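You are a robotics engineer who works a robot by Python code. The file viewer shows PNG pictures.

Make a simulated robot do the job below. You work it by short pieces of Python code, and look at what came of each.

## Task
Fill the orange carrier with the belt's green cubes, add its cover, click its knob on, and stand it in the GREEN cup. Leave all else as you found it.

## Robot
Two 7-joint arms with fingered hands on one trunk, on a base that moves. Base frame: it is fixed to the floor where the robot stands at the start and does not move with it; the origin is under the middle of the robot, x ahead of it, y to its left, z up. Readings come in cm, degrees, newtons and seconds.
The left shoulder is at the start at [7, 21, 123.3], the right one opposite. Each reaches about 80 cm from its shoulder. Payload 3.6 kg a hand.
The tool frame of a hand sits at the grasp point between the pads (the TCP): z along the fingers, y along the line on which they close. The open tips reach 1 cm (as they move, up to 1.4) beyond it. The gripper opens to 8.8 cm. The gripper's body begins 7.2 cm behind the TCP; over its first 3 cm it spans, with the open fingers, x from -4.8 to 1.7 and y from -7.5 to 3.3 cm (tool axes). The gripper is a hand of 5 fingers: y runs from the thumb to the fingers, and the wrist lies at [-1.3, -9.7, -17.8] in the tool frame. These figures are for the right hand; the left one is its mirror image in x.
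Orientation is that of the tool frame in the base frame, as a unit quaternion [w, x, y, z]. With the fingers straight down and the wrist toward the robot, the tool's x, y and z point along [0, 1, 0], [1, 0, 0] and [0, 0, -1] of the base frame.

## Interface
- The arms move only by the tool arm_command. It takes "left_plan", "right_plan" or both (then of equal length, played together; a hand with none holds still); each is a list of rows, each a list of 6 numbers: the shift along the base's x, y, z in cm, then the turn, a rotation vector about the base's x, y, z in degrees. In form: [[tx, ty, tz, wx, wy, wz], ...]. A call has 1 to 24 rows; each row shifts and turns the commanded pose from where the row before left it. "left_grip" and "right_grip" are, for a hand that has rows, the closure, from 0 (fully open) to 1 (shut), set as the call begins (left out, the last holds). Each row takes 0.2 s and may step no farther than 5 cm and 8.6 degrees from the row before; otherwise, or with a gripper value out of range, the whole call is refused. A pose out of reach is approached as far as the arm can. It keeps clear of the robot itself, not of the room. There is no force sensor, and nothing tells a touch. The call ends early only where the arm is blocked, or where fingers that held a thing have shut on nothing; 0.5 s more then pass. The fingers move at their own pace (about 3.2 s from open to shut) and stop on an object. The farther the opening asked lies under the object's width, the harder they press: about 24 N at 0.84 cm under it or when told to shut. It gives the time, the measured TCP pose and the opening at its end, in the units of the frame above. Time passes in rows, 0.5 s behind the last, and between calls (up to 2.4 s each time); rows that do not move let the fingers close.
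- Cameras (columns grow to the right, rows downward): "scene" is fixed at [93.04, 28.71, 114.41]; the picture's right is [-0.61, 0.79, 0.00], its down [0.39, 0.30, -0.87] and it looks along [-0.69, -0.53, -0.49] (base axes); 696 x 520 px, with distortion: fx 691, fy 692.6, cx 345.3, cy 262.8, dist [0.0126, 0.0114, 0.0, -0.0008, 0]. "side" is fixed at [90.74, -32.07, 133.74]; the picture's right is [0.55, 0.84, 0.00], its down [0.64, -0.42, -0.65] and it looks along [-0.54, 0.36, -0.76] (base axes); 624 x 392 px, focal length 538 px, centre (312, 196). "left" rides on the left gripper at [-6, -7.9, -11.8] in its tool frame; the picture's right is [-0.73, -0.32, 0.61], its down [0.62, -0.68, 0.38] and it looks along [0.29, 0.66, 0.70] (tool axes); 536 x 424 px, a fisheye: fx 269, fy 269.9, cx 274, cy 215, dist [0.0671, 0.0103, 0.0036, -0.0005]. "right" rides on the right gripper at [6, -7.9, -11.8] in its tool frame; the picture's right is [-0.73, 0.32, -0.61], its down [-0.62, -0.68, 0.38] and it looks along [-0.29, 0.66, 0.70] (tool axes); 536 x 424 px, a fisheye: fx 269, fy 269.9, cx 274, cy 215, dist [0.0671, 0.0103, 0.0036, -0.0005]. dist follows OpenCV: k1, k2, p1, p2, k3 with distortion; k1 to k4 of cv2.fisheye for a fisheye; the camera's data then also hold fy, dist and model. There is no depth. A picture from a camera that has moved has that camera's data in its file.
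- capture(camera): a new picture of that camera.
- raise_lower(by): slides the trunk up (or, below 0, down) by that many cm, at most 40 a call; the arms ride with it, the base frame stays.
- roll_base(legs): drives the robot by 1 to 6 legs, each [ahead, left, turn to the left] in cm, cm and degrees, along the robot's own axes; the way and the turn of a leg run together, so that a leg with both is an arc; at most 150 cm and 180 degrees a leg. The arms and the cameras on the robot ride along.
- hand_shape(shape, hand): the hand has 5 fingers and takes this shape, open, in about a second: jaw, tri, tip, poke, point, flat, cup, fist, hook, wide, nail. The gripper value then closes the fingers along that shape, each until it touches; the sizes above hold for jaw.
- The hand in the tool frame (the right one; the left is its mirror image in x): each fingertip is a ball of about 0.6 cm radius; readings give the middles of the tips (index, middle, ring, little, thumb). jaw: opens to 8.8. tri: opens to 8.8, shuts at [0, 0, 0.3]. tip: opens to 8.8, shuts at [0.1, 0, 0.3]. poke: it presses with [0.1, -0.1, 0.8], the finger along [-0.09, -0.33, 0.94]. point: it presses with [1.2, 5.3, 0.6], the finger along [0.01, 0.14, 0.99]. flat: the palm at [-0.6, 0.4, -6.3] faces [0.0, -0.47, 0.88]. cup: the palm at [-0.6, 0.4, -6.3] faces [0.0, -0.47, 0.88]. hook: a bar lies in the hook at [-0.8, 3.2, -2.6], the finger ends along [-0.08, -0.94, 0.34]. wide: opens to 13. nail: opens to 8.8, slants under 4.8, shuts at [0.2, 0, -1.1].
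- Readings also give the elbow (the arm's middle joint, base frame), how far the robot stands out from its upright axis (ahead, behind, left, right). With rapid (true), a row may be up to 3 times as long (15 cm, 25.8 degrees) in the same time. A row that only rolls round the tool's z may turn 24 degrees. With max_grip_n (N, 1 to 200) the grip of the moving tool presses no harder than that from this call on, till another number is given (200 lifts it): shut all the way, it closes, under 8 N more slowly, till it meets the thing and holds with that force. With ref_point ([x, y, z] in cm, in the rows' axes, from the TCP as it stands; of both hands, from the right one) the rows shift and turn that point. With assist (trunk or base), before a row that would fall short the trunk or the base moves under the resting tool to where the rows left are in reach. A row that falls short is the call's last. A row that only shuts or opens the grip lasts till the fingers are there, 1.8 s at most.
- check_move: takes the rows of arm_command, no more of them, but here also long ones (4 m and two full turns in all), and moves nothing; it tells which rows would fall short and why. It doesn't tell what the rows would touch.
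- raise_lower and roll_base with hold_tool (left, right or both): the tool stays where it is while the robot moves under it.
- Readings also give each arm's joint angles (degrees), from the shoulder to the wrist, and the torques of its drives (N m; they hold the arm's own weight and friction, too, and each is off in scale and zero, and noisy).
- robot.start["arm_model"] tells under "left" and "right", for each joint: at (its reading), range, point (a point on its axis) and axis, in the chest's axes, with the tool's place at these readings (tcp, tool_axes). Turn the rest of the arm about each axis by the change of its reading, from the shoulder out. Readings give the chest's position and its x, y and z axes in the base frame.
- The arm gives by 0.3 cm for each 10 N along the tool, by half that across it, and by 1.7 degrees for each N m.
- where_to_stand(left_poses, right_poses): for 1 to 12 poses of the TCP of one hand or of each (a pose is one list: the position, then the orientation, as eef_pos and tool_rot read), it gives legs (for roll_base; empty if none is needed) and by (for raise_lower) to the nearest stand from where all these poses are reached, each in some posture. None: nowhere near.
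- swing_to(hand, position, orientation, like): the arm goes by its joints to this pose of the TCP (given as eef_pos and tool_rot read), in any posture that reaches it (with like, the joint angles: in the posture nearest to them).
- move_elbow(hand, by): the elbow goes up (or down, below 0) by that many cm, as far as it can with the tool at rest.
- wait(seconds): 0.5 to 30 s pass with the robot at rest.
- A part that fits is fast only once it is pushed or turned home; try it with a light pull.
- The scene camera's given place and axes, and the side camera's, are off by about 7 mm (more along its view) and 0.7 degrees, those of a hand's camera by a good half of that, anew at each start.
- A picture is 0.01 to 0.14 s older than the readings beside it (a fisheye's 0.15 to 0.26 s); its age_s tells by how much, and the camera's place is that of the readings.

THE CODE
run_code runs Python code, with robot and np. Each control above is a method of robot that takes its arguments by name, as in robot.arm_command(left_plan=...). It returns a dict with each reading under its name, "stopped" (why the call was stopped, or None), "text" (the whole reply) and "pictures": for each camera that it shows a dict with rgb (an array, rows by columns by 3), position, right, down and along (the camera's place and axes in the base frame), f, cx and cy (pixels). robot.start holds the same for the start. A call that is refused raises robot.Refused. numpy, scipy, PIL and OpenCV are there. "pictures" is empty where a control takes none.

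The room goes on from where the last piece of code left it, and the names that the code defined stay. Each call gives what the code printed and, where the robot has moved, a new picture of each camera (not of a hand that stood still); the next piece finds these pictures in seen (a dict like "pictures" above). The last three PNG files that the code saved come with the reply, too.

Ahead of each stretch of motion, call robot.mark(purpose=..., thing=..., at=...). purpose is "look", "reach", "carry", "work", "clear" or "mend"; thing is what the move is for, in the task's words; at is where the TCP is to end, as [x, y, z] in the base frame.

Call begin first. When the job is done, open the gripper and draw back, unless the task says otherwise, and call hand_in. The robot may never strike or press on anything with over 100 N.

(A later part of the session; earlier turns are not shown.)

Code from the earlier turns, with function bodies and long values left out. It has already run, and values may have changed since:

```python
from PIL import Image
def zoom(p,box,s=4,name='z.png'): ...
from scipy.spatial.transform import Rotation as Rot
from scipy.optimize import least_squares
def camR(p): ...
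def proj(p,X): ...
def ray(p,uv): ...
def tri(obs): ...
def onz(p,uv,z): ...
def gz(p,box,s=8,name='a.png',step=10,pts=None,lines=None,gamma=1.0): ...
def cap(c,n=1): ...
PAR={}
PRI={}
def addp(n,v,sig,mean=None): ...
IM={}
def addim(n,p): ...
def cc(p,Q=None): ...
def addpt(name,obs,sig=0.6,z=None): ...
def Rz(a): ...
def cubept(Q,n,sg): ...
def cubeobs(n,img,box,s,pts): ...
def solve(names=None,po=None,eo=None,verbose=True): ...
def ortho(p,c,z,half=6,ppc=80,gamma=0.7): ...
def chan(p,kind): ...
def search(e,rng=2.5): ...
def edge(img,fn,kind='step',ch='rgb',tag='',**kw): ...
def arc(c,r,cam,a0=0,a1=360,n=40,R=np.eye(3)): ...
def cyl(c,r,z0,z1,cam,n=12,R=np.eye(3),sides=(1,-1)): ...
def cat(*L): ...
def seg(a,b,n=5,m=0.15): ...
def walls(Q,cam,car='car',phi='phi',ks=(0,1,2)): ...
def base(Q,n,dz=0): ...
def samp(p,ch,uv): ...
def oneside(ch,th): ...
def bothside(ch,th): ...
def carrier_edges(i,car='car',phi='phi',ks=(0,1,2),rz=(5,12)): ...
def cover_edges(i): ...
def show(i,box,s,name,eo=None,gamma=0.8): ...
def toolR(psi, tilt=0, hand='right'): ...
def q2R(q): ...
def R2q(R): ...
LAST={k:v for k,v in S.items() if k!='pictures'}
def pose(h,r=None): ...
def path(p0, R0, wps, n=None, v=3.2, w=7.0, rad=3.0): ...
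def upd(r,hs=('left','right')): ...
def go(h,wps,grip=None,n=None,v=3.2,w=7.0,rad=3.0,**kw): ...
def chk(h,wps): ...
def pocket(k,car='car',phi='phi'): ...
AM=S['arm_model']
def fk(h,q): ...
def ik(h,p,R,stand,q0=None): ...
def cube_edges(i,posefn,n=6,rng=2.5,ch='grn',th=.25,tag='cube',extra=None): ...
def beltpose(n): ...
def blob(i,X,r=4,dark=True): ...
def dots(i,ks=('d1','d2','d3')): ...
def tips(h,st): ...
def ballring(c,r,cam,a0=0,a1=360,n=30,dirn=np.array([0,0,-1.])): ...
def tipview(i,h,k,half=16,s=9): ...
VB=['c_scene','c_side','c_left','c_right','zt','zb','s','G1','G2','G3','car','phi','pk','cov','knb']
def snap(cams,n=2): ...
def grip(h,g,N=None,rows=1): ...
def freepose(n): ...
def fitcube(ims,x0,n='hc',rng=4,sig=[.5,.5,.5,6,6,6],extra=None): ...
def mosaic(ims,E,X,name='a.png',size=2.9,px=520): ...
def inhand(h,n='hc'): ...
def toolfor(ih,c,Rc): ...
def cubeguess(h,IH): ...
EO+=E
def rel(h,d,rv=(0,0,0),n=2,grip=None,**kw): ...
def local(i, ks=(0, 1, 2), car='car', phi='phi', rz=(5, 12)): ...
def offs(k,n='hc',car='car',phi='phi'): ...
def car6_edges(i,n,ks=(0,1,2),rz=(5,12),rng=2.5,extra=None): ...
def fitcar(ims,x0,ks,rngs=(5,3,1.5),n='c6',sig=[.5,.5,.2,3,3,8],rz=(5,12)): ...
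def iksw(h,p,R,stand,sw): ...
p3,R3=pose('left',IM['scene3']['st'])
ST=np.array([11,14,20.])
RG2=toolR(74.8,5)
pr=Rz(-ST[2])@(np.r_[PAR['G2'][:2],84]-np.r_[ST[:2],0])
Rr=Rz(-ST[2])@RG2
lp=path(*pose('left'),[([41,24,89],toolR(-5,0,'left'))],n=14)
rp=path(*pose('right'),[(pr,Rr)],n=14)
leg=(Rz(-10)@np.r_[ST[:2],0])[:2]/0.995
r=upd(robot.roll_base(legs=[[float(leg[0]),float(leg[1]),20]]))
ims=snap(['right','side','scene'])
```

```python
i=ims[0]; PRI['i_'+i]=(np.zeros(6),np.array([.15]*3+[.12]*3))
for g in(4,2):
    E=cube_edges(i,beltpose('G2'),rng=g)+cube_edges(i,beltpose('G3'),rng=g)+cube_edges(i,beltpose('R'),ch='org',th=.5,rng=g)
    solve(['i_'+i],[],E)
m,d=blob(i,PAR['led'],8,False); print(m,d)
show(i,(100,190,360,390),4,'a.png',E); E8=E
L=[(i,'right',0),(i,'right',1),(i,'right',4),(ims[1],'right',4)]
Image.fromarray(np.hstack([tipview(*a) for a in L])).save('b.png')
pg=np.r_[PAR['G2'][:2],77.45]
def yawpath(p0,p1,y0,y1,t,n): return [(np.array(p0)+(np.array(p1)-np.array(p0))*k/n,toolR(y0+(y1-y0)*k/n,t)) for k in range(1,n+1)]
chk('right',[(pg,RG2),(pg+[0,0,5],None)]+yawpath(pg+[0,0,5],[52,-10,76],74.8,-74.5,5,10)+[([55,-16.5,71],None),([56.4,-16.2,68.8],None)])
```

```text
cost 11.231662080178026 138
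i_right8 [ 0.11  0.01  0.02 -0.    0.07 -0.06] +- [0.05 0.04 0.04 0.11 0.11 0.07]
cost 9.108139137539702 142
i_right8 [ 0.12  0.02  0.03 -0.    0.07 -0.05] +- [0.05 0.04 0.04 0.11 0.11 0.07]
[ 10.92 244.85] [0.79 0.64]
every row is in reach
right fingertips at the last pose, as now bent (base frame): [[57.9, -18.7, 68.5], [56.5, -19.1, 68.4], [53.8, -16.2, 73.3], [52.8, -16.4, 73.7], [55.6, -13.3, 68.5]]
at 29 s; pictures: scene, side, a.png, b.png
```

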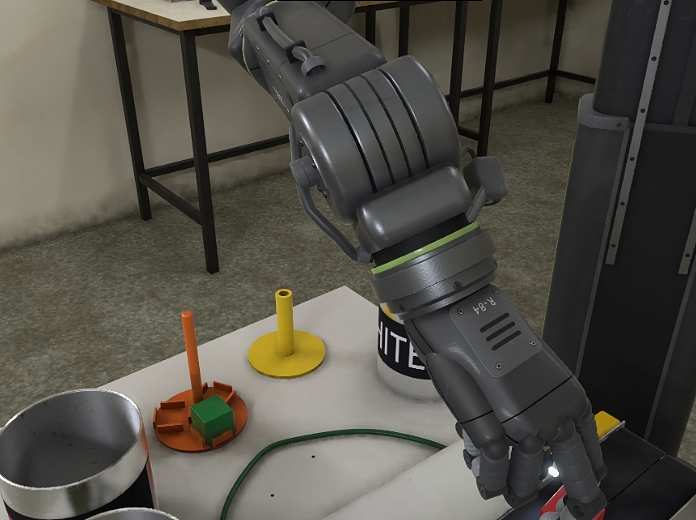

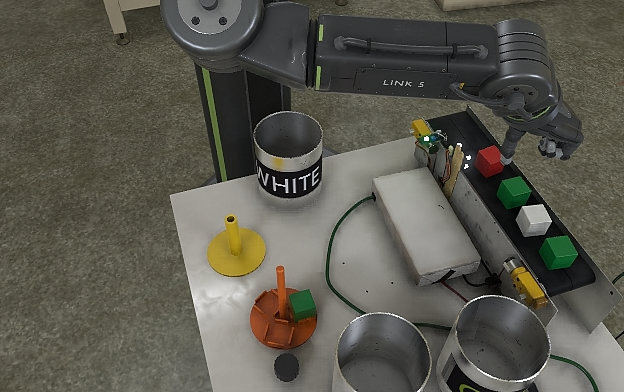

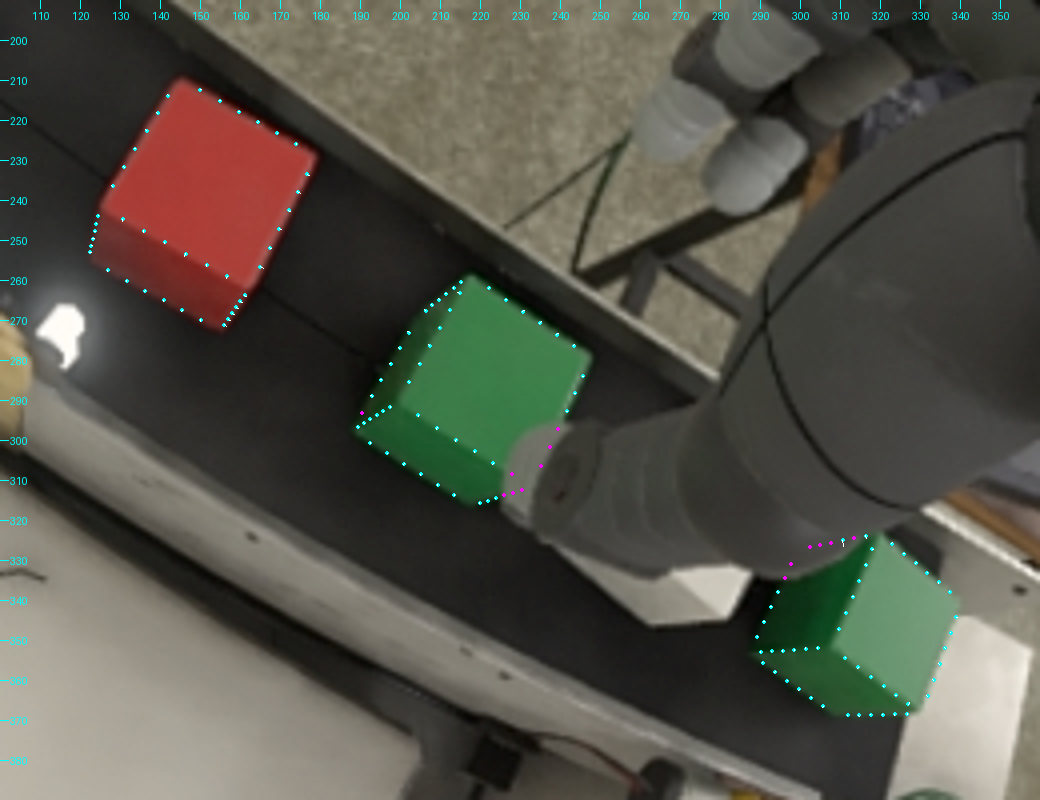

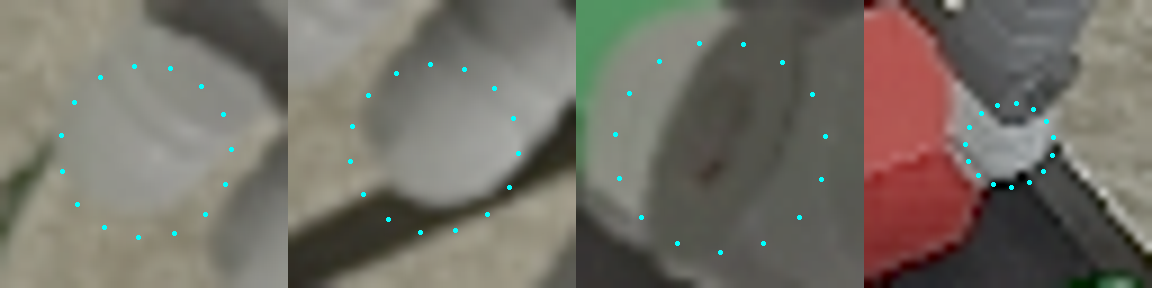

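```python
for k in list(PAR):
    if k.startswith('i_'): PRI[k]=(np.zeros(6),np.array([.07]*3+[.1]*3))
EO+=E8; addpt('led',{'right8':m})
GL=['c_scene','c_side','c_left','c_right','zt','zb','s','d1','d2','d3','tc1','tc2','tc3','led','bx1','bx2','bx3','G1','R','G2','W','G3','car','rodh','cov','tubh','knb','knh','phi','pk','rodr','tubr','cardisc','covdisc','holer','hc3','hc4']+['i_'+k for k in['left0','right0','left1','left3','left4','right4','right8']]
solve(GL,verbose=VB+['i_right8'])
RG2=toolR(PAR['G2'][2]+90,5); pg=np.r_[PAR['G2'][:2],77.45]+0.15*RG2[:,1]
robot.mark(purpose='reach',thing='second green cube',at=[float(x) for x in pg])
go('right',[(pg+[0,0,3],RG2),(pg,None)],n=5)
grip('right',1.0,10)
ims=snap(['right','side'])
E=fitcube(ims,np.r_[PAR['G2'][:2],76.65,0,0,PAR['G2'][2]]); mosaic(ims,E,PAR['hc'][:3]); IH=inhand('right'); print(IH)
```

```text
cost 129.90816697223005 1866
c_scene [-0.22  0.05  1.04  0.23  0.32  0.17] +- [0.09 0.08 0.07 0.07 0.08 0.06]
c_side [ 0.01 -0.41  0.04 -0.2   0.2  -0.28] +- [0.13 0.1  0.09 0.07 0.09 0.06]
c_left [ 0.07 -0.22  0.5   0.14  0.2  -0.36] +- [0.05 0.05 0.05 0.08 0.07 0.07]
c_right [ 0.49 -0.07  0.21 -0.08 -0.18 -0.33] +- [0.06 0.06 0.06 0.1  0.11 0.09]
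zt [66.1] +- [0.04]
zb [75.15] +- [0.04]
s [2.94] +- [0.01]
G1 [49.71 23.27 -0.9 ] +- [0.04 0.03 0.37]
G2 [ 64.79  19.19 -15.09] +- [0.04 0.04 0.52]
G3 [ 75.05  16.37 -23.33] +- [0.05 0.04 0.55]
car [ 58.96 -15.4 ] +- [0.04 0.04]
cov [ 45.61 -15.79] +- [0.04 0.03]
knb [ 65.89 -19.18] +- [0.11 0.1 ]
phi [75.68] +- [0.19]
pk [2.67 1.71 1.26] +- [0.01 0.01 0.02]
i_right8 [ 0.05  0.    0.01 -0.01  0.05 -0.03] +- [0.06 0.05 0.06 0.09 0.09 0.08]
t 30.8 stopped None
right [64.68 19.43 77.35] yaw 74.6 z [-0.082, 0.021, -0.996] open 4.53 q [32.7, 30.4, -50.2, 72.7, 69.5, -48.5, -35.2] elbow [44.69, -10.97, 103.25]
t 32.9 stopped None
right [64.69 19.43 77.3 ] yaw 74.6 z [-0.08, 0.019, -0.997] open 2.37 q [32.7, 30.3, -50.2, 72.6, 69.5, -48.5, -35.3] elbow [44.69, -10.97, 103.25]
[[0.79, 1.57, 0.31], [-0.79, 1.63, 0.26], [-2.13, -0.65, -5.14], [-2.98, -0.66, -5.63], [0.01, -2.07, 0.28]]
cost 4.987442029933204 81
hc [ 64.77  19.19  76.57  -0.1   -0.59 -13.48] +- [0.02 0.03 0.05 1.06 0.76 0.7 ]
(array([-0.2 , -0.21,  0.72]), array([[-1.  ,  0.03,  0.09],
       [ 0.03,  1.  , -0.  ],
       [-0.09, -0.  , -1.  ]]))
at 33 s; pictures: scene, right, side, a.png
```

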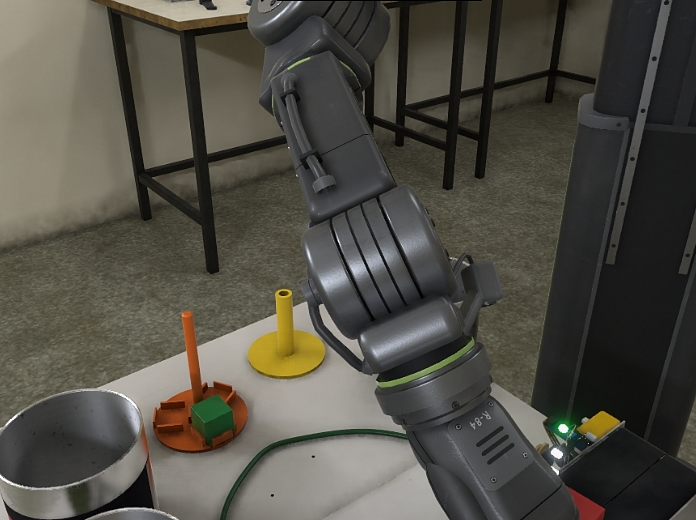

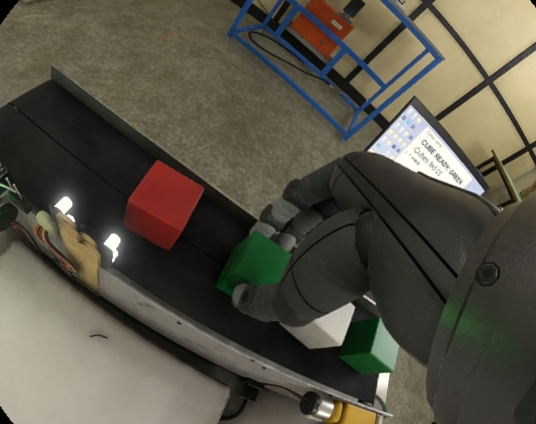

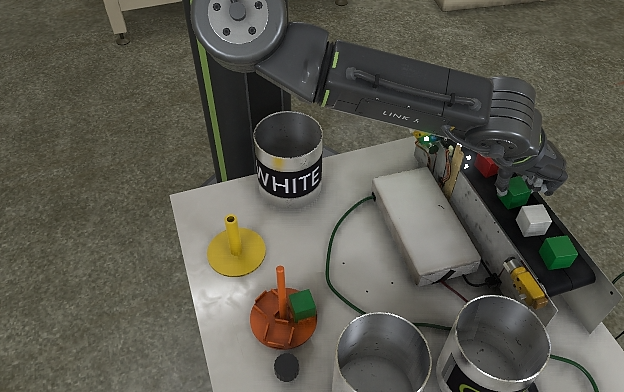

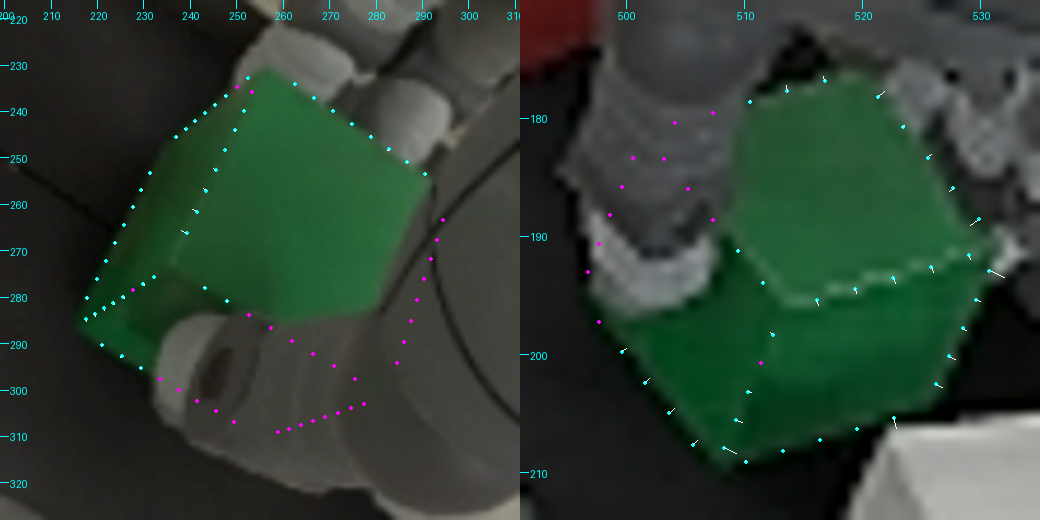

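```python
addp('car2',PAR['c6'][:2]+[0.01,-0.01],1); addp('phi2',PAR['c6'][5],5)
def target(k,IH,h='right'):
    pc,a=pocket(k,'car2','phi2'); out=np.array([np.cos(np.radians(a)),np.sin(np.radians(a)),0])
    best=min([toolfor(IH,np.r_[pc,PAR['zt'][0]+0.38+1.48],Rz(a+90*j)) for j in range(4)],key=lambda t:t[1][:,0]@out)
    return best[0],best[1],out
pT,RT,out=target(1,IH); print(pT,RT)
p,R=pose('right')
wps=[(p+[0,0,5.5],None),([52.3,-9.5,75],toolR(-54,5)),(pT+0.7*out+[0,0,1.8],RT)]
rows=path(p,R,wps,n=24,v=3.0,w=7.4,rad=2.5); print(np.array(rows))
print(robot.check_move(right_plan=rows)['text'])
```

```text
[ 56.57 -16.39  68.69] [[ 0.97  0.24  0.09]
 [ 0.24 -0.97  0.03]
 [ 0.09 -0.   -1.  ]]
[[ 0.    0.    1.48  0.    0.    0.  ]
 [-0.05 -0.11  2.72  0.    0.    0.  ]
 [-0.41 -0.95  0.98  0.01 -0.01 -4.65]
 [-0.69 -1.62 -0.4   0.02 -0.01 -7.29]
 [-0.7  -1.64 -0.44  0.02 -0.01 -7.29]
 [-0.7  -1.64 -0.44  0.02 -0.01 -7.29]
 [-0.7  -1.64 -0.44  0.02 -0.01 -7.29]
 [-0.7  -1.64 -0.44  0.02 -0.01 -7.29]
 [-0.7  -1.64 -0.44  0.02 -0.01 -7.29]
 [-0.7  -1.64 -0.44  0.02 -0.01 -7.29]
 [-0.7  -1.64 -0.44  0.02 -0.01 -7.29]
 [-0.7  -1.64 -0.44  0.02 -0.01 -7.29]
 [-0.7  -1.64 -0.44  0.02 -0.01 -7.29]
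 [-0.7  -1.64 -0.44  0.02 -0.01 -7.29]
 [-0.7  -1.64 -0.44  0.02 -0.01 -7.29]
 [-0.7  -1.64 -0.44  0.02 -0.01 -7.29]
 [-0.7  -1.64 -0.44  0.02 -0.01 -7.29]
 [-0.7  -1.64 -0.44  0.02 -0.01 -7.29]
 [-0.7  -1.64 -0.44  0.02 -0.01 -7.29]
 [-0.32 -1.77 -0.65  0.02 -0.01 -7.29]
 [ 0.76 -2.15 -1.24  0.11 -0.06 -7.17]
 [ 1.16 -2.29 -1.46  0.11 -0.06 -7.17]
 [ 0.87 -1.72 -1.09  0.09 -0.04 -5.38]
 [ 0.41 -0.8  -0.51  0.04 -0.02 -2.51]]
every row is in reach
right fingertips at the last pose, as now bent (base frame): [[57.2, -17.9, 70.4], [55.7, -18.4, 70.3], [53.4, -16.6, 75.5], [52.4, -16.7, 75.9], [55.5, -14.5, 70.4]]
at 33 s; pictures: scene, side
```

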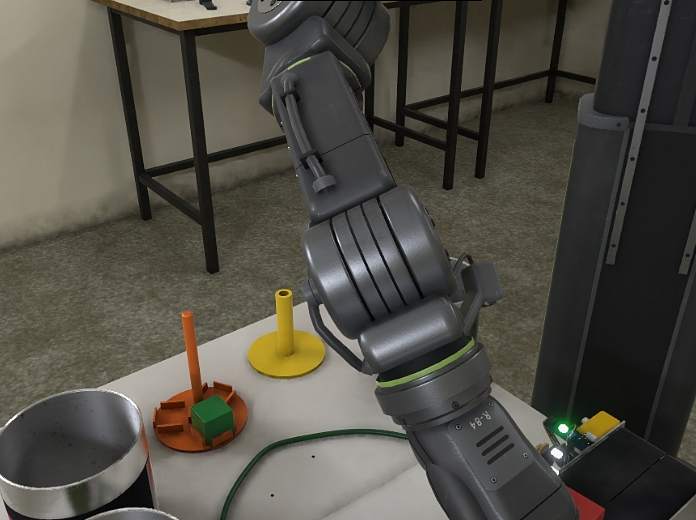

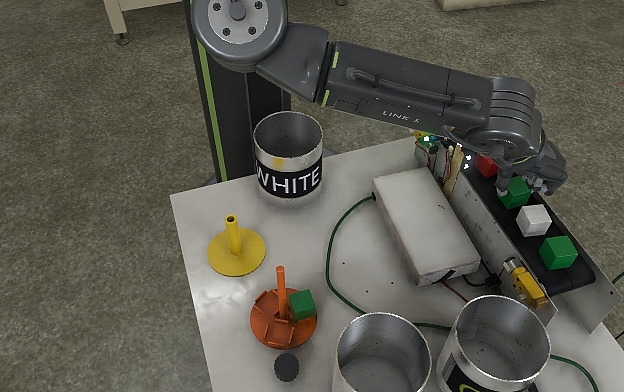

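```python
robot.mark(purpose='carry',thing='second green cube',at=[float(x) for x in pT])
upd(robot.arm_command(right_plan=rows),('right',)); print(LAST['chest position'])
ims=snap(['right','side','scene']); E0=local(ims[0],(1,2),'car2','phi2')
g=cubeguess('right',IH); print(g)
E=fitcube(ims,g); offs(1,'hc','car2','phi2'); mosaic(ims,E+E0,PAR['hc'][:3]-[0,0,1],size=4.2,px=600)
```

```text
t 38.2 stopped None
right [ 56.09 -16.51  70.6 ] yaw -75.6 z [0.089, 0.027, -0.996] open 2.31 q [-14.5, 12.2, 11.2, 93.1, -23.1, -75.8, 94.9] elbow [22.75, -11.89, 95.48]
[11.0, 13.78, 125.12]
cost 10.767721719978105 54
i_right10 [-0.03  0.22 -0.04 -0.11 -0.05 -0.03] +- [0.03 0.03 0.05 0.09 0.08 0.09]
[  55.9   -16.34   69.87    0.02   -0.03 -163.68]
cost 3.806667137955447 82
hc [  55.71  -16.24   69.74   -1.18   -0.39 -165.75] +- [0.03 0.03 0.03 1.18 1.12 0.9 ]
bottom minus pocket [-0.66 -0.05] over floor 1.78 yaw -1.5 tilt [-1.18 -0.39]
at 38 s; pictures: scene, right, side, a.png
```

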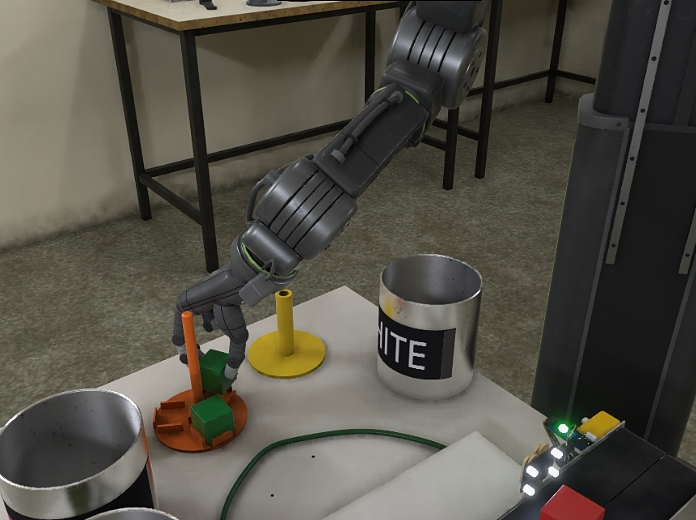

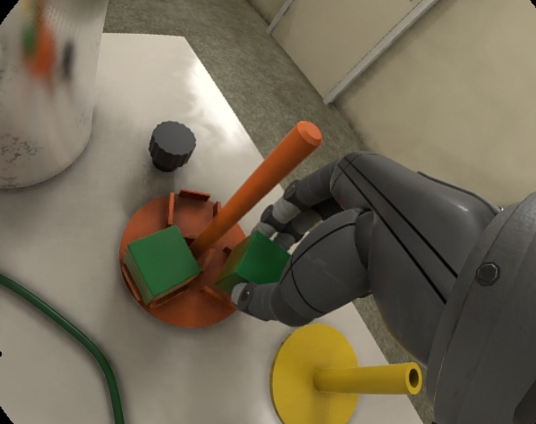

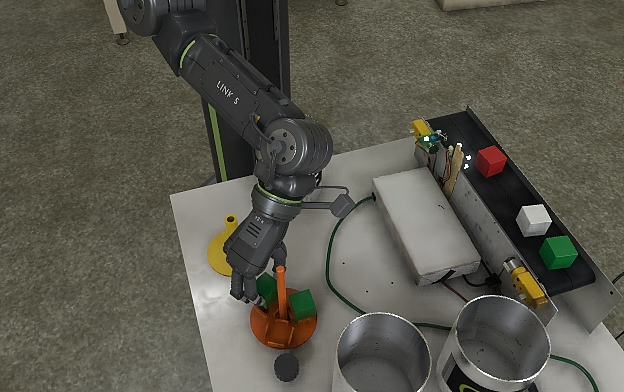

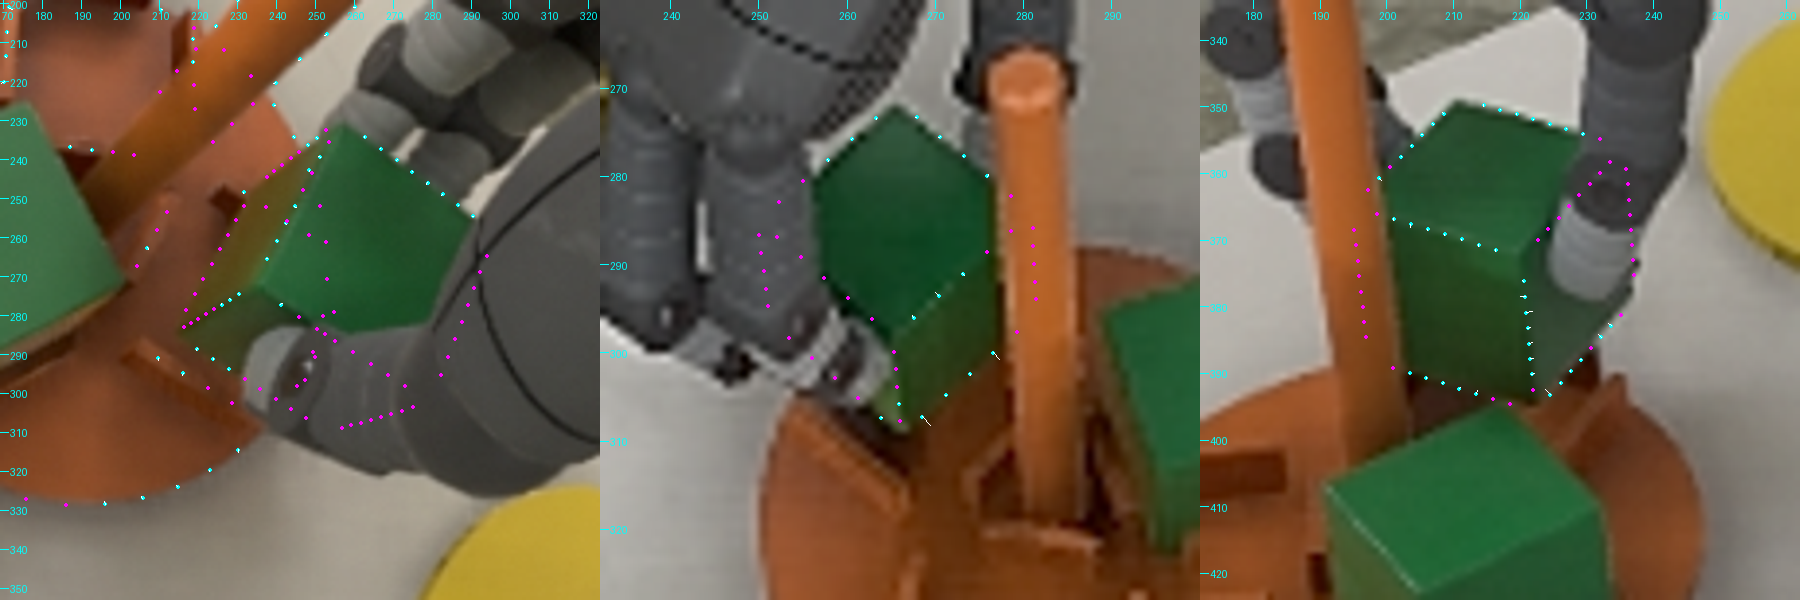

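```python
rel('right',[0.65,0.05,-0.68],(0,0,1.0),n=3)
g=PAR['hc']+[0.65,0.05,-0.68,0,0,1]
ims=snap(['right','side','scene'])
E0=fitcar(ims,PAR['c6'],(2,),(6,3,1.5),sig=[.1,.1,.02,.05,.05,1])
E=fitcube(ims,g); offs(1,'hc','car2','phi2'); mosaic(ims,E+E0,PAR['hc'][:3]-[0,0,1],size=3.6,px=600)
```

```text
t 39.2 stopped None
right [ 56.57 -16.52  70.09] yaw -74.8 z [0.093, 0.027, -0.995] open 2.36 q [-13.5, 12.5, 10.9, 91.0, -23.0, -74.1, 94.9] elbow [22.96, -11.81, 95.5]
cost 23.27333511908535 200
c6 [ 58.95 -15.51  66.11   0.16   0.11  76.03] +- [0.01 0.01 0.01 0.05 0.05 0.5 ]
i_right11 [ 0.    0.13 -0.08 -0.13  0.04 -0.08] +- [0.03 0.03 0.04 0.09 0.09 0.09]
cost 1.7633758039301277 54
hc [  56.35  -16.28   69.19    0.63    0.4  -165.78] +- [0.03 0.04 0.04 1.42 1.54 1.27]
bottom minus pocket [-0.04 -0.05] over floor 1.23 yaw -1.5 tilt [0.63 0.4 ]
at 39 s; pictures: scene, right, side, a.png
```

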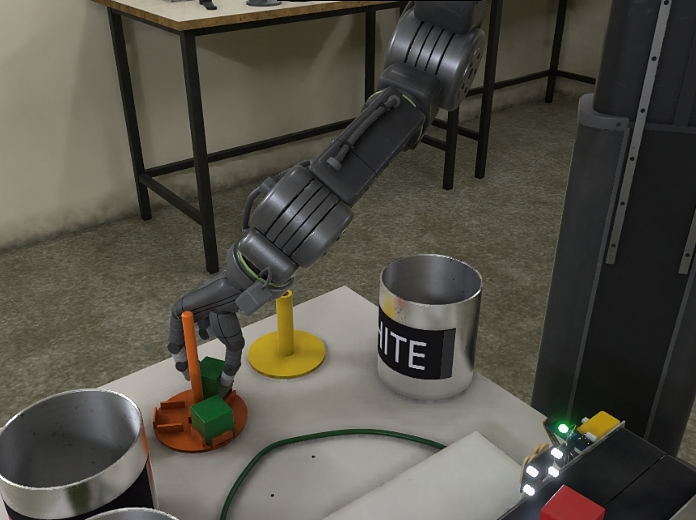

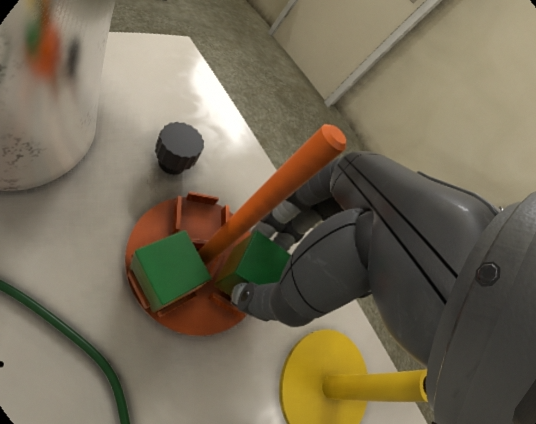

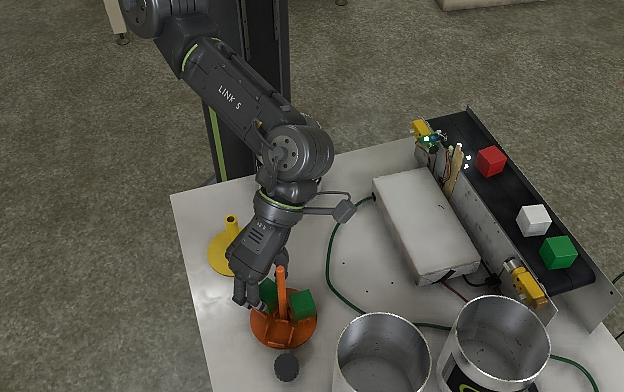

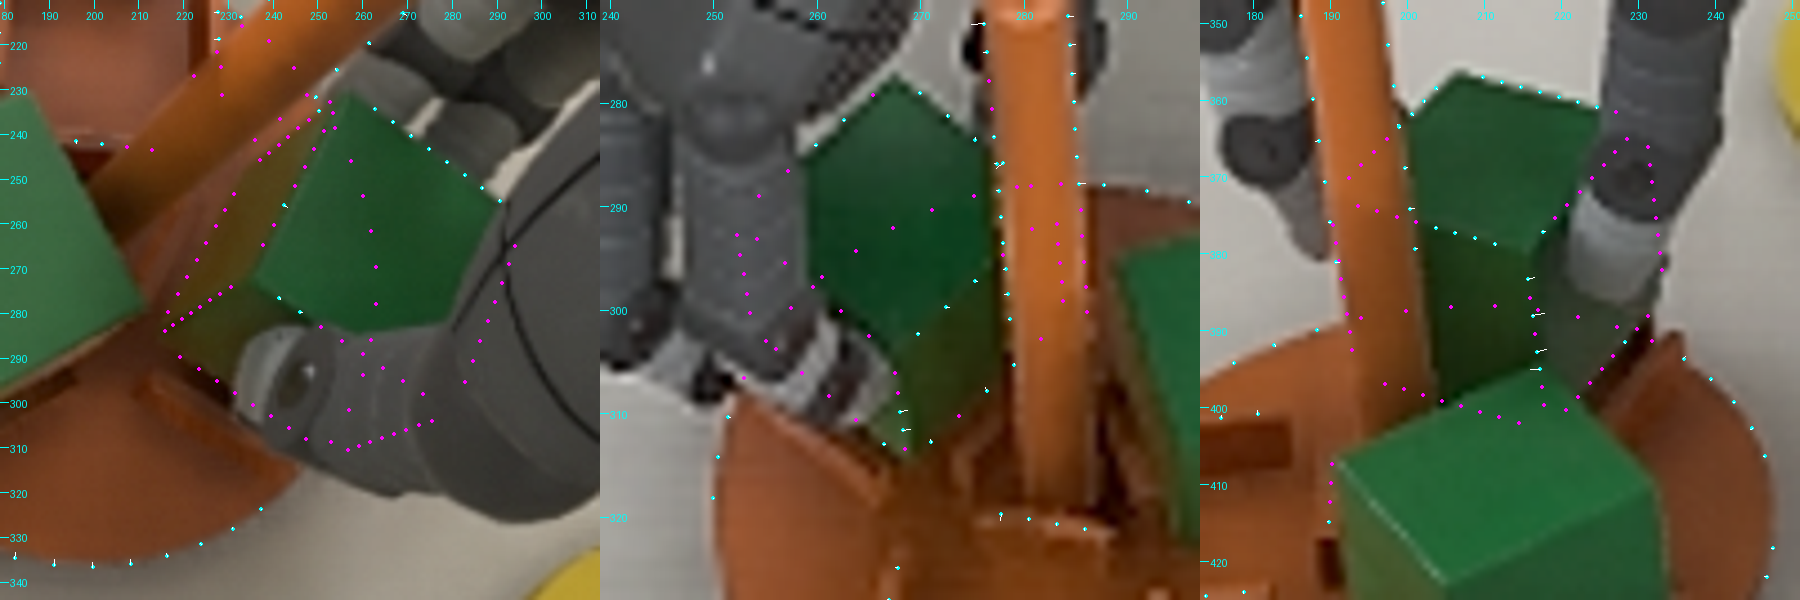

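```python
upd(robot.arm_command(right_plan=[[0.03,0.03,-0.15,0,0,0.5],[0,0,-.3,0,0,0],[0,0,-.4,0,0,0],[0,0,-.33,0,0,0]]),('right',))
print(LAST['right_joint torques'],LAST['right_fingertips'])
PAR['hc']=PAR['hc']+[.03,.03,-1.18,0,0,.5]
ims=snap(['right','side','scene'])
E0=fitcar(ims,PAR['c6'],(2,),(6,3,1.5))
E=sum([cube_edges(i,freepose('hc'),6,rng=1.5) for i in ims],[]); mosaic(ims,E,PAR['hc'][:3]-[0,0,.5],size=3.6,px=600)
```

```text
t 40.3 stopped None
right [ 56.74 -16.66  68.79] yaw -74.5 z [0.095, 0.029, -0.995] open 2.38 q [-12.7, 12.4, 10.6, 87.8, -23.6, -71.6, 95.7] elbow [23.68, -11.79, 95.41]
[2.76, 3.09, 1.14, 4.96, -0.53, 0.25, 0.05] [[0.72, 1.6, 0.23], [-0.71, 1.68, 0.46], [-2.24, -0.27, -5.48], [-3.14, -0.51, -5.84], [0.01, -2.15, 0.25]]
cost 17.895435533002097 186
c6 [ 58.99 -15.55  66.11   0.11   0.01  76.32] +- [0.02 0.02 0.02 0.15 0.11 0.5 ]
i_right12 [-0.1   0.08 -0.08 -0.07 -0.06 -0.02] +- [0.03 0.03 0.05 0.09 0.09 0.1 ]
at 40 s; pictures: scene, right, side, a.png
```

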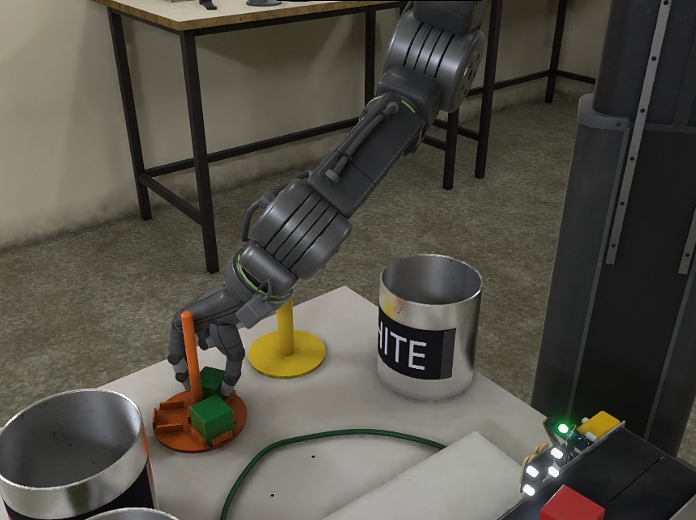

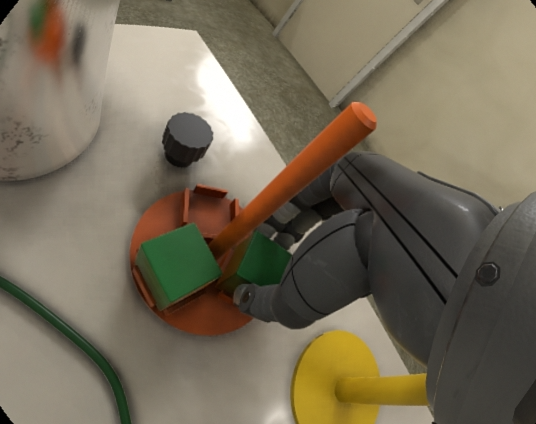

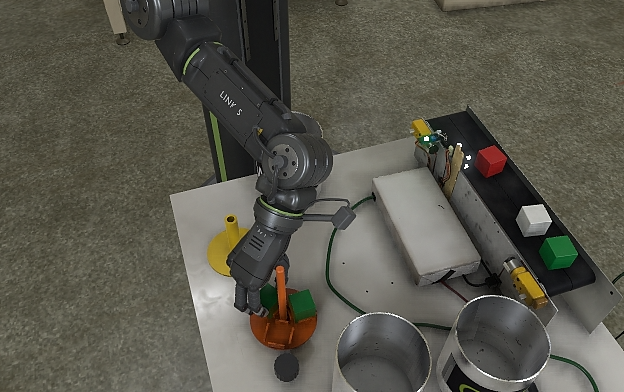

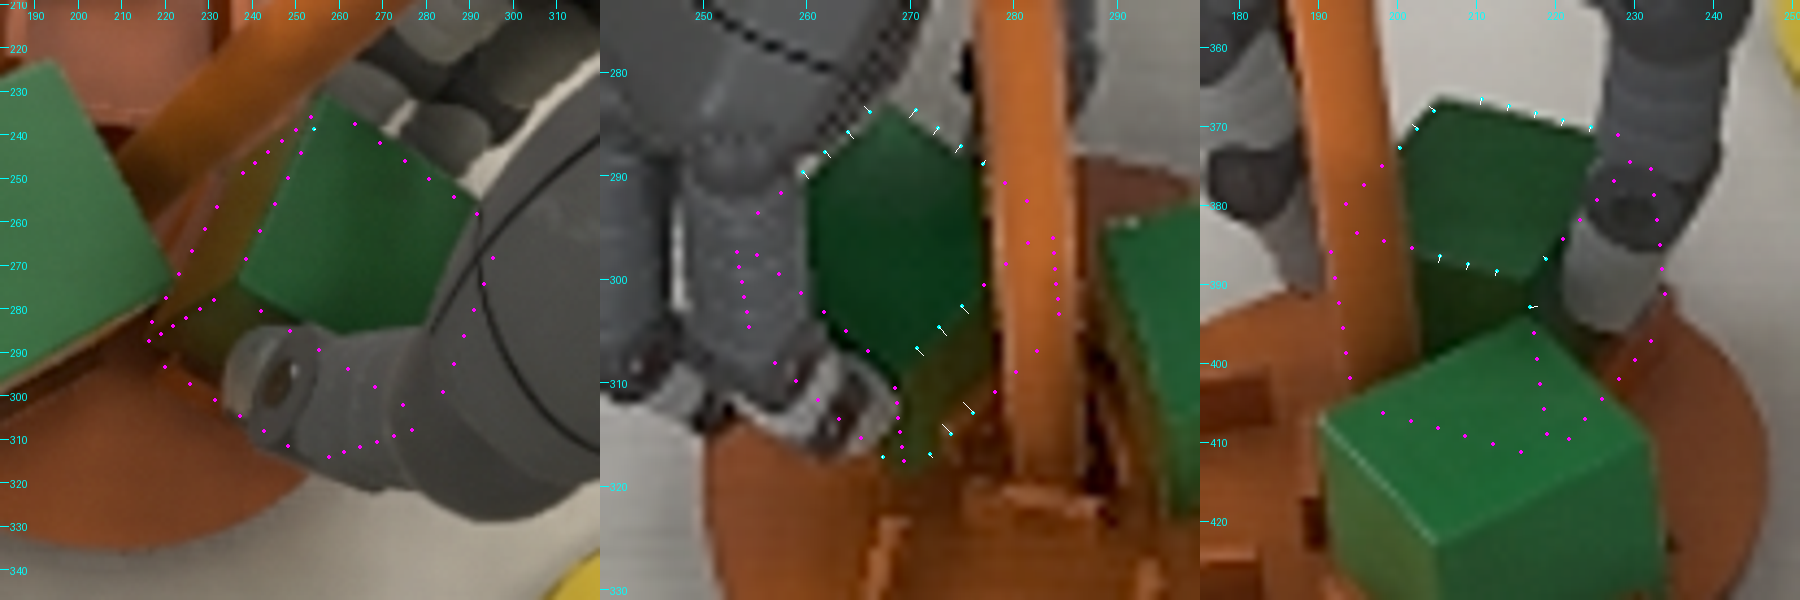

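```python
robot.mark(purpose='clear',thing='second green cube',at=[55.8,-16.8,72.8])
grip('right',0.5)
RG3=toolR(PAR['G3'][2]+90,6); pg=np.r_[PAR['G3'][:2],77.45]+0.15*RG3[:,1]
p,R=pose('right')
wps=[(p+0.9*out+[0,0,4],None),([52.5,-9,77],toolR(-54,5)),(pg+[0,0,11],RG3)]
rows=path(p,R,wps,n=24,v=2.6,w=7.4,rad=1.5)
c=robot.check_move(right_plan=rows)['text']; print(c)
if c.startswith('every'):
    robot.mark(purpose='reach',thing='third green cube',at=[float(x) for x in pg])
    upd(robot.arm_command(right_plan=rows),('right',))
    upd(robot.raise_lower(by=-7),('right',))
    ims=snap(['right','side','scene'])
    i=ims[0]; PRI['i_'+i]=(np.zeros(6),np.array([.12]*3+[.1]*3))
    for g in(4,2):
        E=cube_edges(i,beltpose('G3'),rng=g)+cube_edges(i,beltpose('R'),ch='org',th=.5,rng=g); solve(['i_'+i],[],E)
    def truetcp(i):
        p,R=pose(IM[i]['cam'],IM[i]['st']); q=dict(IM[i]); q['id']='none'; A=cc(q); B=cc(i); D=camR(B)@camR(A).T
        return B['position']+D@(p-A['position']),D@R
    print(truetcp(i)[0],pg)
    E0=fitcar(ims[1:],PAR['c6'],(2,),(3,1.5),sig=[.5,.5,.02,.05,.05,5]); mosaic(ims[1:],E0,PAR['c6'][:3]+[0,0,2],size=5.5,px=600)
```

```text
t 42.2 stopped None
right [ 56.7  -16.65  68.8 ] yaw -74.2 z [0.095, 0.031, -0.995] open 4.31 q [-12.8, 12.4, 10.6, 87.8, -23.6, -71.6, 95.7] elbow [23.68, -11.79, 95.41]
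[[0.73, 2.64, 0.35], [-0.73, 2.8, 0.45], [-2.19, -0.61, -4.79], [-3.1, -0.69, -5.44], [-0.06, -2.83, 0.28]]
every row is in reach
right fingertips at the last pose, as now bent (base frame): [[75.5, 19.4, 88.1], [76.8, 19.0, 88.0], [77.2, 15.1, 92.9], [78.1, 14.6, 93.5], [73.9, 14.0, 88.1]]
t 47.6 stopped None
right [74.87 16.7  88.48] yaw 66.6 z [-0.096, 0.038, -0.995] open 4.31 q [42.0, 26.3, -31.1, 64.9, 64.6, -66.8, -35.5] elbow [48.31, -7.95, 105.82]
t 49.1 stopped None
right [75.   16.56 81.42] yaw 66.4 z [-0.094, 0.04, -0.995] open 4.31 q [42.0, 26.5, -31.4, 65.1, 64.8, -66.5, -35.3] elbow [48.27, -8.31, 99.09]
cost 2.6877921490392462 78
i_right13 [ 0.12 -0.01 -0.05 -0.01  0.02  0.03] +- [0.03 0.03 0.03 0.09 0.09 0.06]
cost 2.821286215779652 84
i_right13 [ 0.12 -0.01 -0.06 -0.01  0.02  0.04] +- [0.03 0.03 0.03 0.09 0.09 0.06]
[75.08 16.53 81.53] [75.11 16.51 77.45]
cost 4.606781096683153 107
c6 [ 58.99 -15.54  66.11   0.11   0.01  76.29] +- [0.02 0.02 0.02 0.05 0.05 0.64]
at 49 s; pictures: scene, right, left, side, a.png
```

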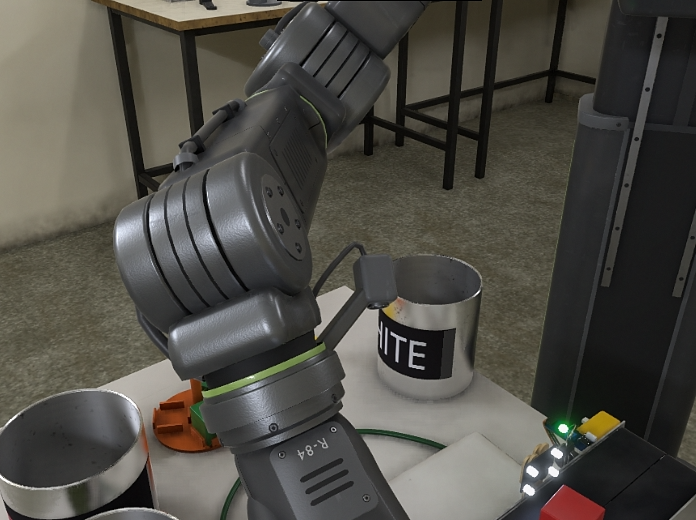

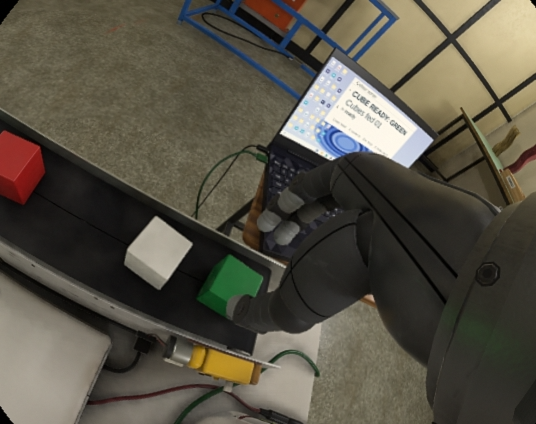

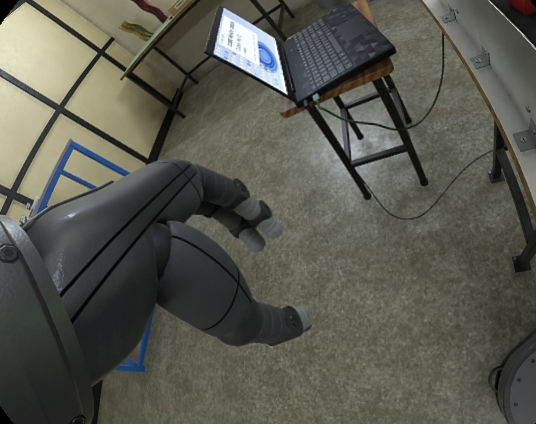

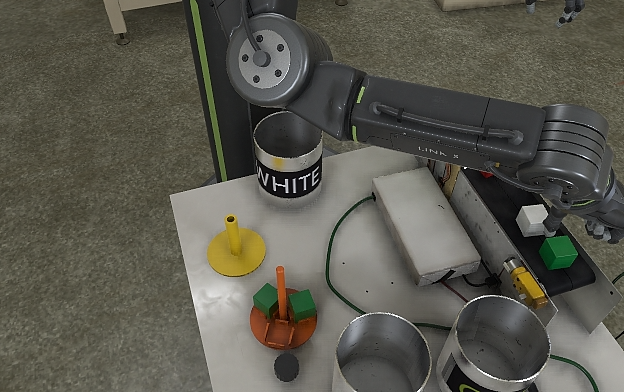

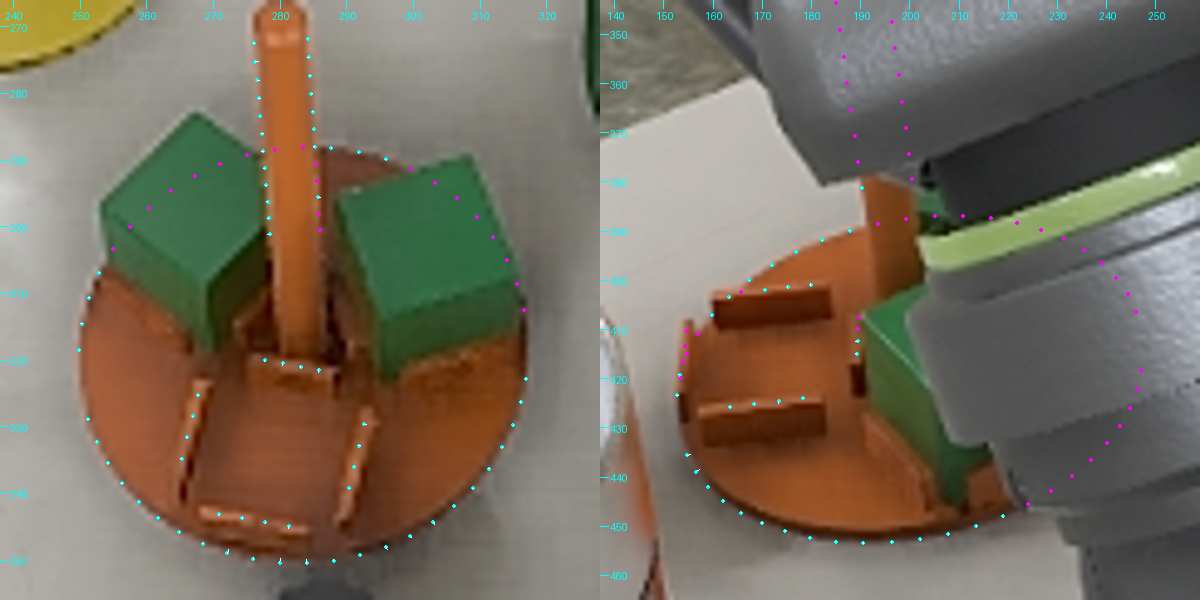

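```python
PAR['car2']=PAR['c6'][:2].copy(); PAR['phi2']=np.array([76.2])
upd(robot.arm_command(right_plan=[[0.03,-0.02,-1.1,0,0,0.2],[0,0,-1.5,0,0,0],[0,0,-1.0,0,0,0],[0,0,-.48,0,0,0]]),('right',))
grip('right',1.0,10)
ims=snap(['right','side'])
E=fitcube(ims,np.r_[PAR['G3'][:2],76.63,0,0,PAR['G3'][2]]); mosaic(ims,E,PAR['hc'][:3]); IH=inhand('right'); print(IH)
pT,RT,out=target(2,IH); print(pT,RT)
p,R=pose('right')
wps=[(p+[0,0,6],None),([64.5,-8,83.5],toolR(52,6)),(pT+2.0*out+[0.3,0.3,12],RT),(pT+0.7*out+[0,0,1.8],RT)]
rows=path(p,R,wps,v=3.0,rad=3); print(len(rows)); print(p+np.cumsum(np.array(rows)[:,:3],0))
print(robot.check_move(right_plan=rows)['text'])
```

```text
t 50.5 stopped None
right [74.94 16.7  77.44] yaw 66.9 z [-0.095, 0.046, -0.994] open 4.31 q [41.0, 23.9, -31.4, 57.6, 65.7, -62.2, -42.0] elbow [47.89, -7.18, 98.52]
t 52.2 stopped None
right [74.94 16.71 77.4 ] yaw 66.9 z [-0.095, 0.046, -0.994] open 2.35 q [41.0, 23.8, -31.4, 57.4, 65.7, -62.1, -42.0] elbow [47.89, -7.18, 98.52]
[[0.79, 1.73, 0.34], [-0.86, 1.71, 0.43], [-2.1, -0.62, -5.01], [-3.01, -0.71, -5.63], [-0.06, -2.06, 0.22]]
cost 4.520249759184279 77
hc [ 75.06  16.37  76.49  -1.31   0.3  -23.6 ] +- [0.02 0.03 0.04 1.37 0.92 0.61]
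(array([-0.34, -0.27,  0.88]), array([[-0.99, -0.01,  0.11],
       [-0.01,  1.  ,  0.03],
       [-0.11,  0.03, -0.99]]))
[ 60.91 -17.05  68.87] [[-0.73  0.69 -0.06]
 [ 0.68  0.73  0.1 ]
 [ 0.11  0.03 -0.99]]
20
[[ 74.94  16.71  78.84]
 [ 74.88  16.57  81.59]
 [ 74.36  15.34  83.14]
 [ 73.34  12.92  83.42]
 [ 72.21  10.26  83.43]
 [ 71.09   7.6   83.44]
 [ 69.96   4.93  83.45]
 [ 68.84   2.27  83.46]
 [ 67.72  -0.39  83.47]
 [ 66.59  -3.05  83.48]
 [ 65.47  -5.71  83.49]
 [ 64.55  -8.41  83.26]
 [ 63.93 -11.14  82.68]
 [ 63.43 -13.9   81.97]
 [ 62.93 -16.48  81.13]
 [ 62.51 -17.82  79.38]
 [ 62.15 -17.89  76.69]
 [ 61.8  -17.72  73.82]
 [ 61.54 -17.59  71.67]
 [ 61.42 -17.54  70.67]]
every row is in reach
right fingertips at the last pose, as now bent (base frame): [[62.1, -15.8, 70.4], [63.2, -16.8, 70.2], [62.9, -19.9, 75.5], [63.5, -20.6, 75.9], [60.1, -19.1, 70.4]]
at 52 s; pictures: scene, right, side, a.png
```

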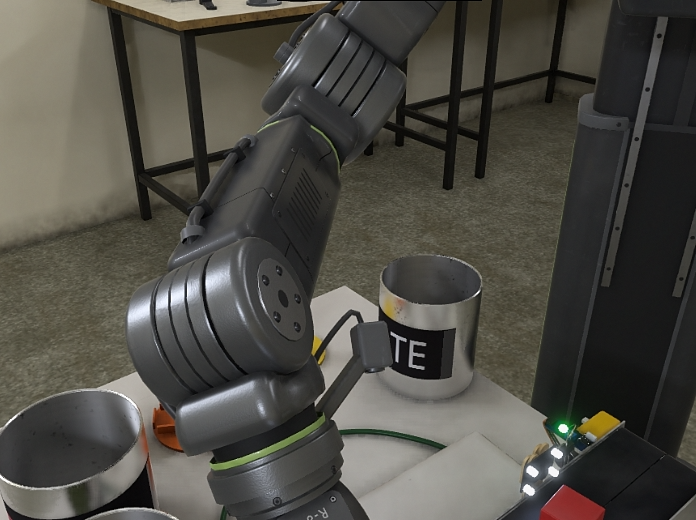

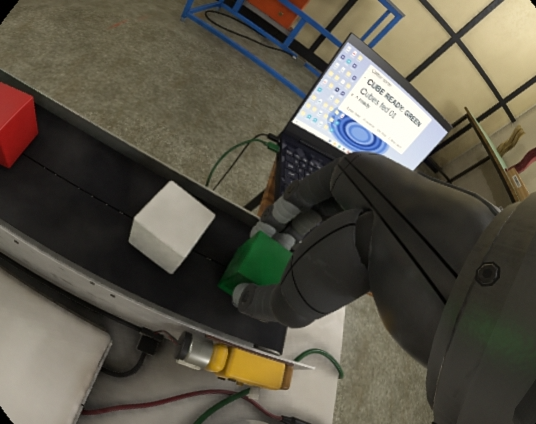

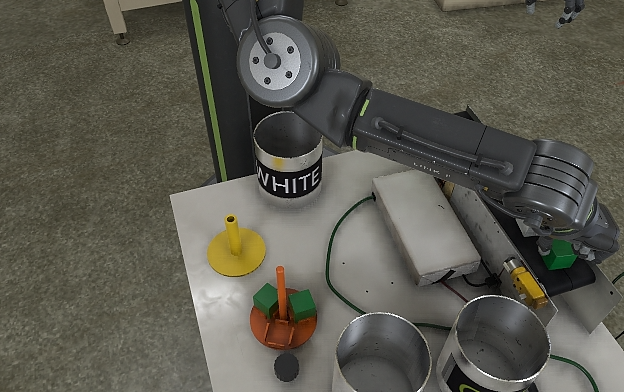

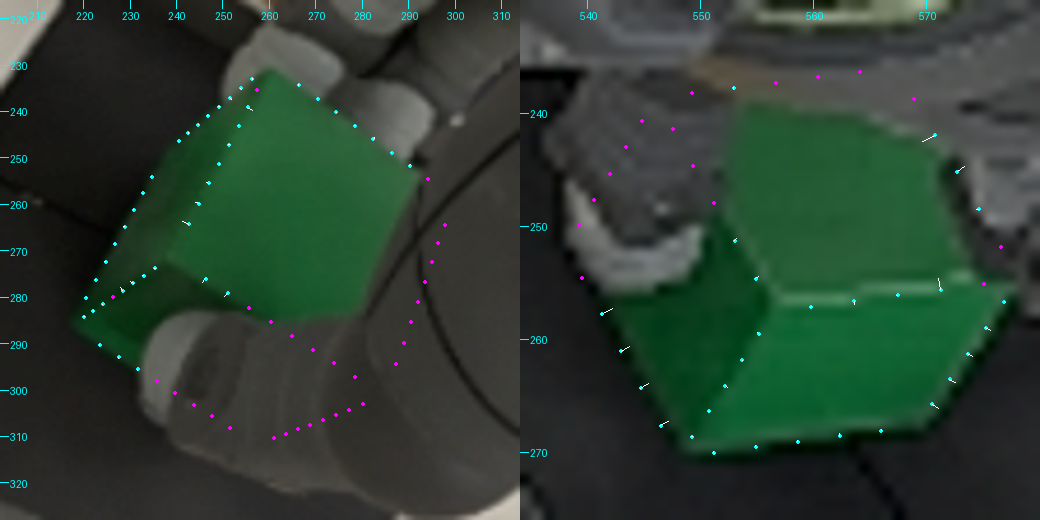

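```python
PAR['hc'][2:5]=[76.58,-.3,0]; IH=inhand('right'); pT,RT,out=target(2,IH)
wps=[(p+[0,0,6],None),([64.5,-8,83.5],toolR(52,6)),(pT+2.2*out+[0.3,0.3,12],RT),(pT+0.7*out+[0,0,1.8],RT)]
robot.mark(purpose='carry',thing='third green cube',at=[float(x) for x in pT])
go('right',wps,v=3.0,rad=3)
ims=snap(['right','side','scene'])
E0=fitcar(ims,PAR['c6'],(2,),(6,3,1.5),sig=[.1,.1,.02,.05,.05,1])
g=cubeguess('right',IH); g[:3]+=truetcp(ims[0])[0]-pose('right')[0]; print(g)
E=fitcube(ims,g); offs(2,'hc','car2','phi2'); mosaic(ims,E+E0,PAR['hc'][:3]-[0,0,1],size=4.0,px=600)
```

```text
t 56.8 stopped None
right [ 61.44 -17.64  70.28] yaw 47.0 z [-0.07, 0.079, -0.994] open 2.33 q [-17.6, 49.6, 8.3, 78.3, 90.5, -51.0, -58.5] elbow [29.76, -26.94, 98.74]
cost 13.189084038053512 156
c6 [ 58.98 -15.54  66.11   0.09   0.01  76.62] +- [0.02 0.02 0.02 0.05 0.05 0.49]
i_right15 [0.1  0.04 0.04 0.02 0.03 0.04] +- [0.03 0.03 0.04 0.09 0.08 0.09]
[ 61.55 -18.05  69.48  -0.07  -0.1  -43.51]
cost 3.26529778882406 39
hc [ 61.66 -18.03  69.62  -1.17  -2.22 -43.97] +- [0.02 0.02 0.02 1.29 1.43 1.12]
bottom minus pocket [ 0.8  -0.67] over floor 1.67 yaw -0.2 tilt [-1.17 -2.22]
at 57 s; pictures: scene, right, side, a.png
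```

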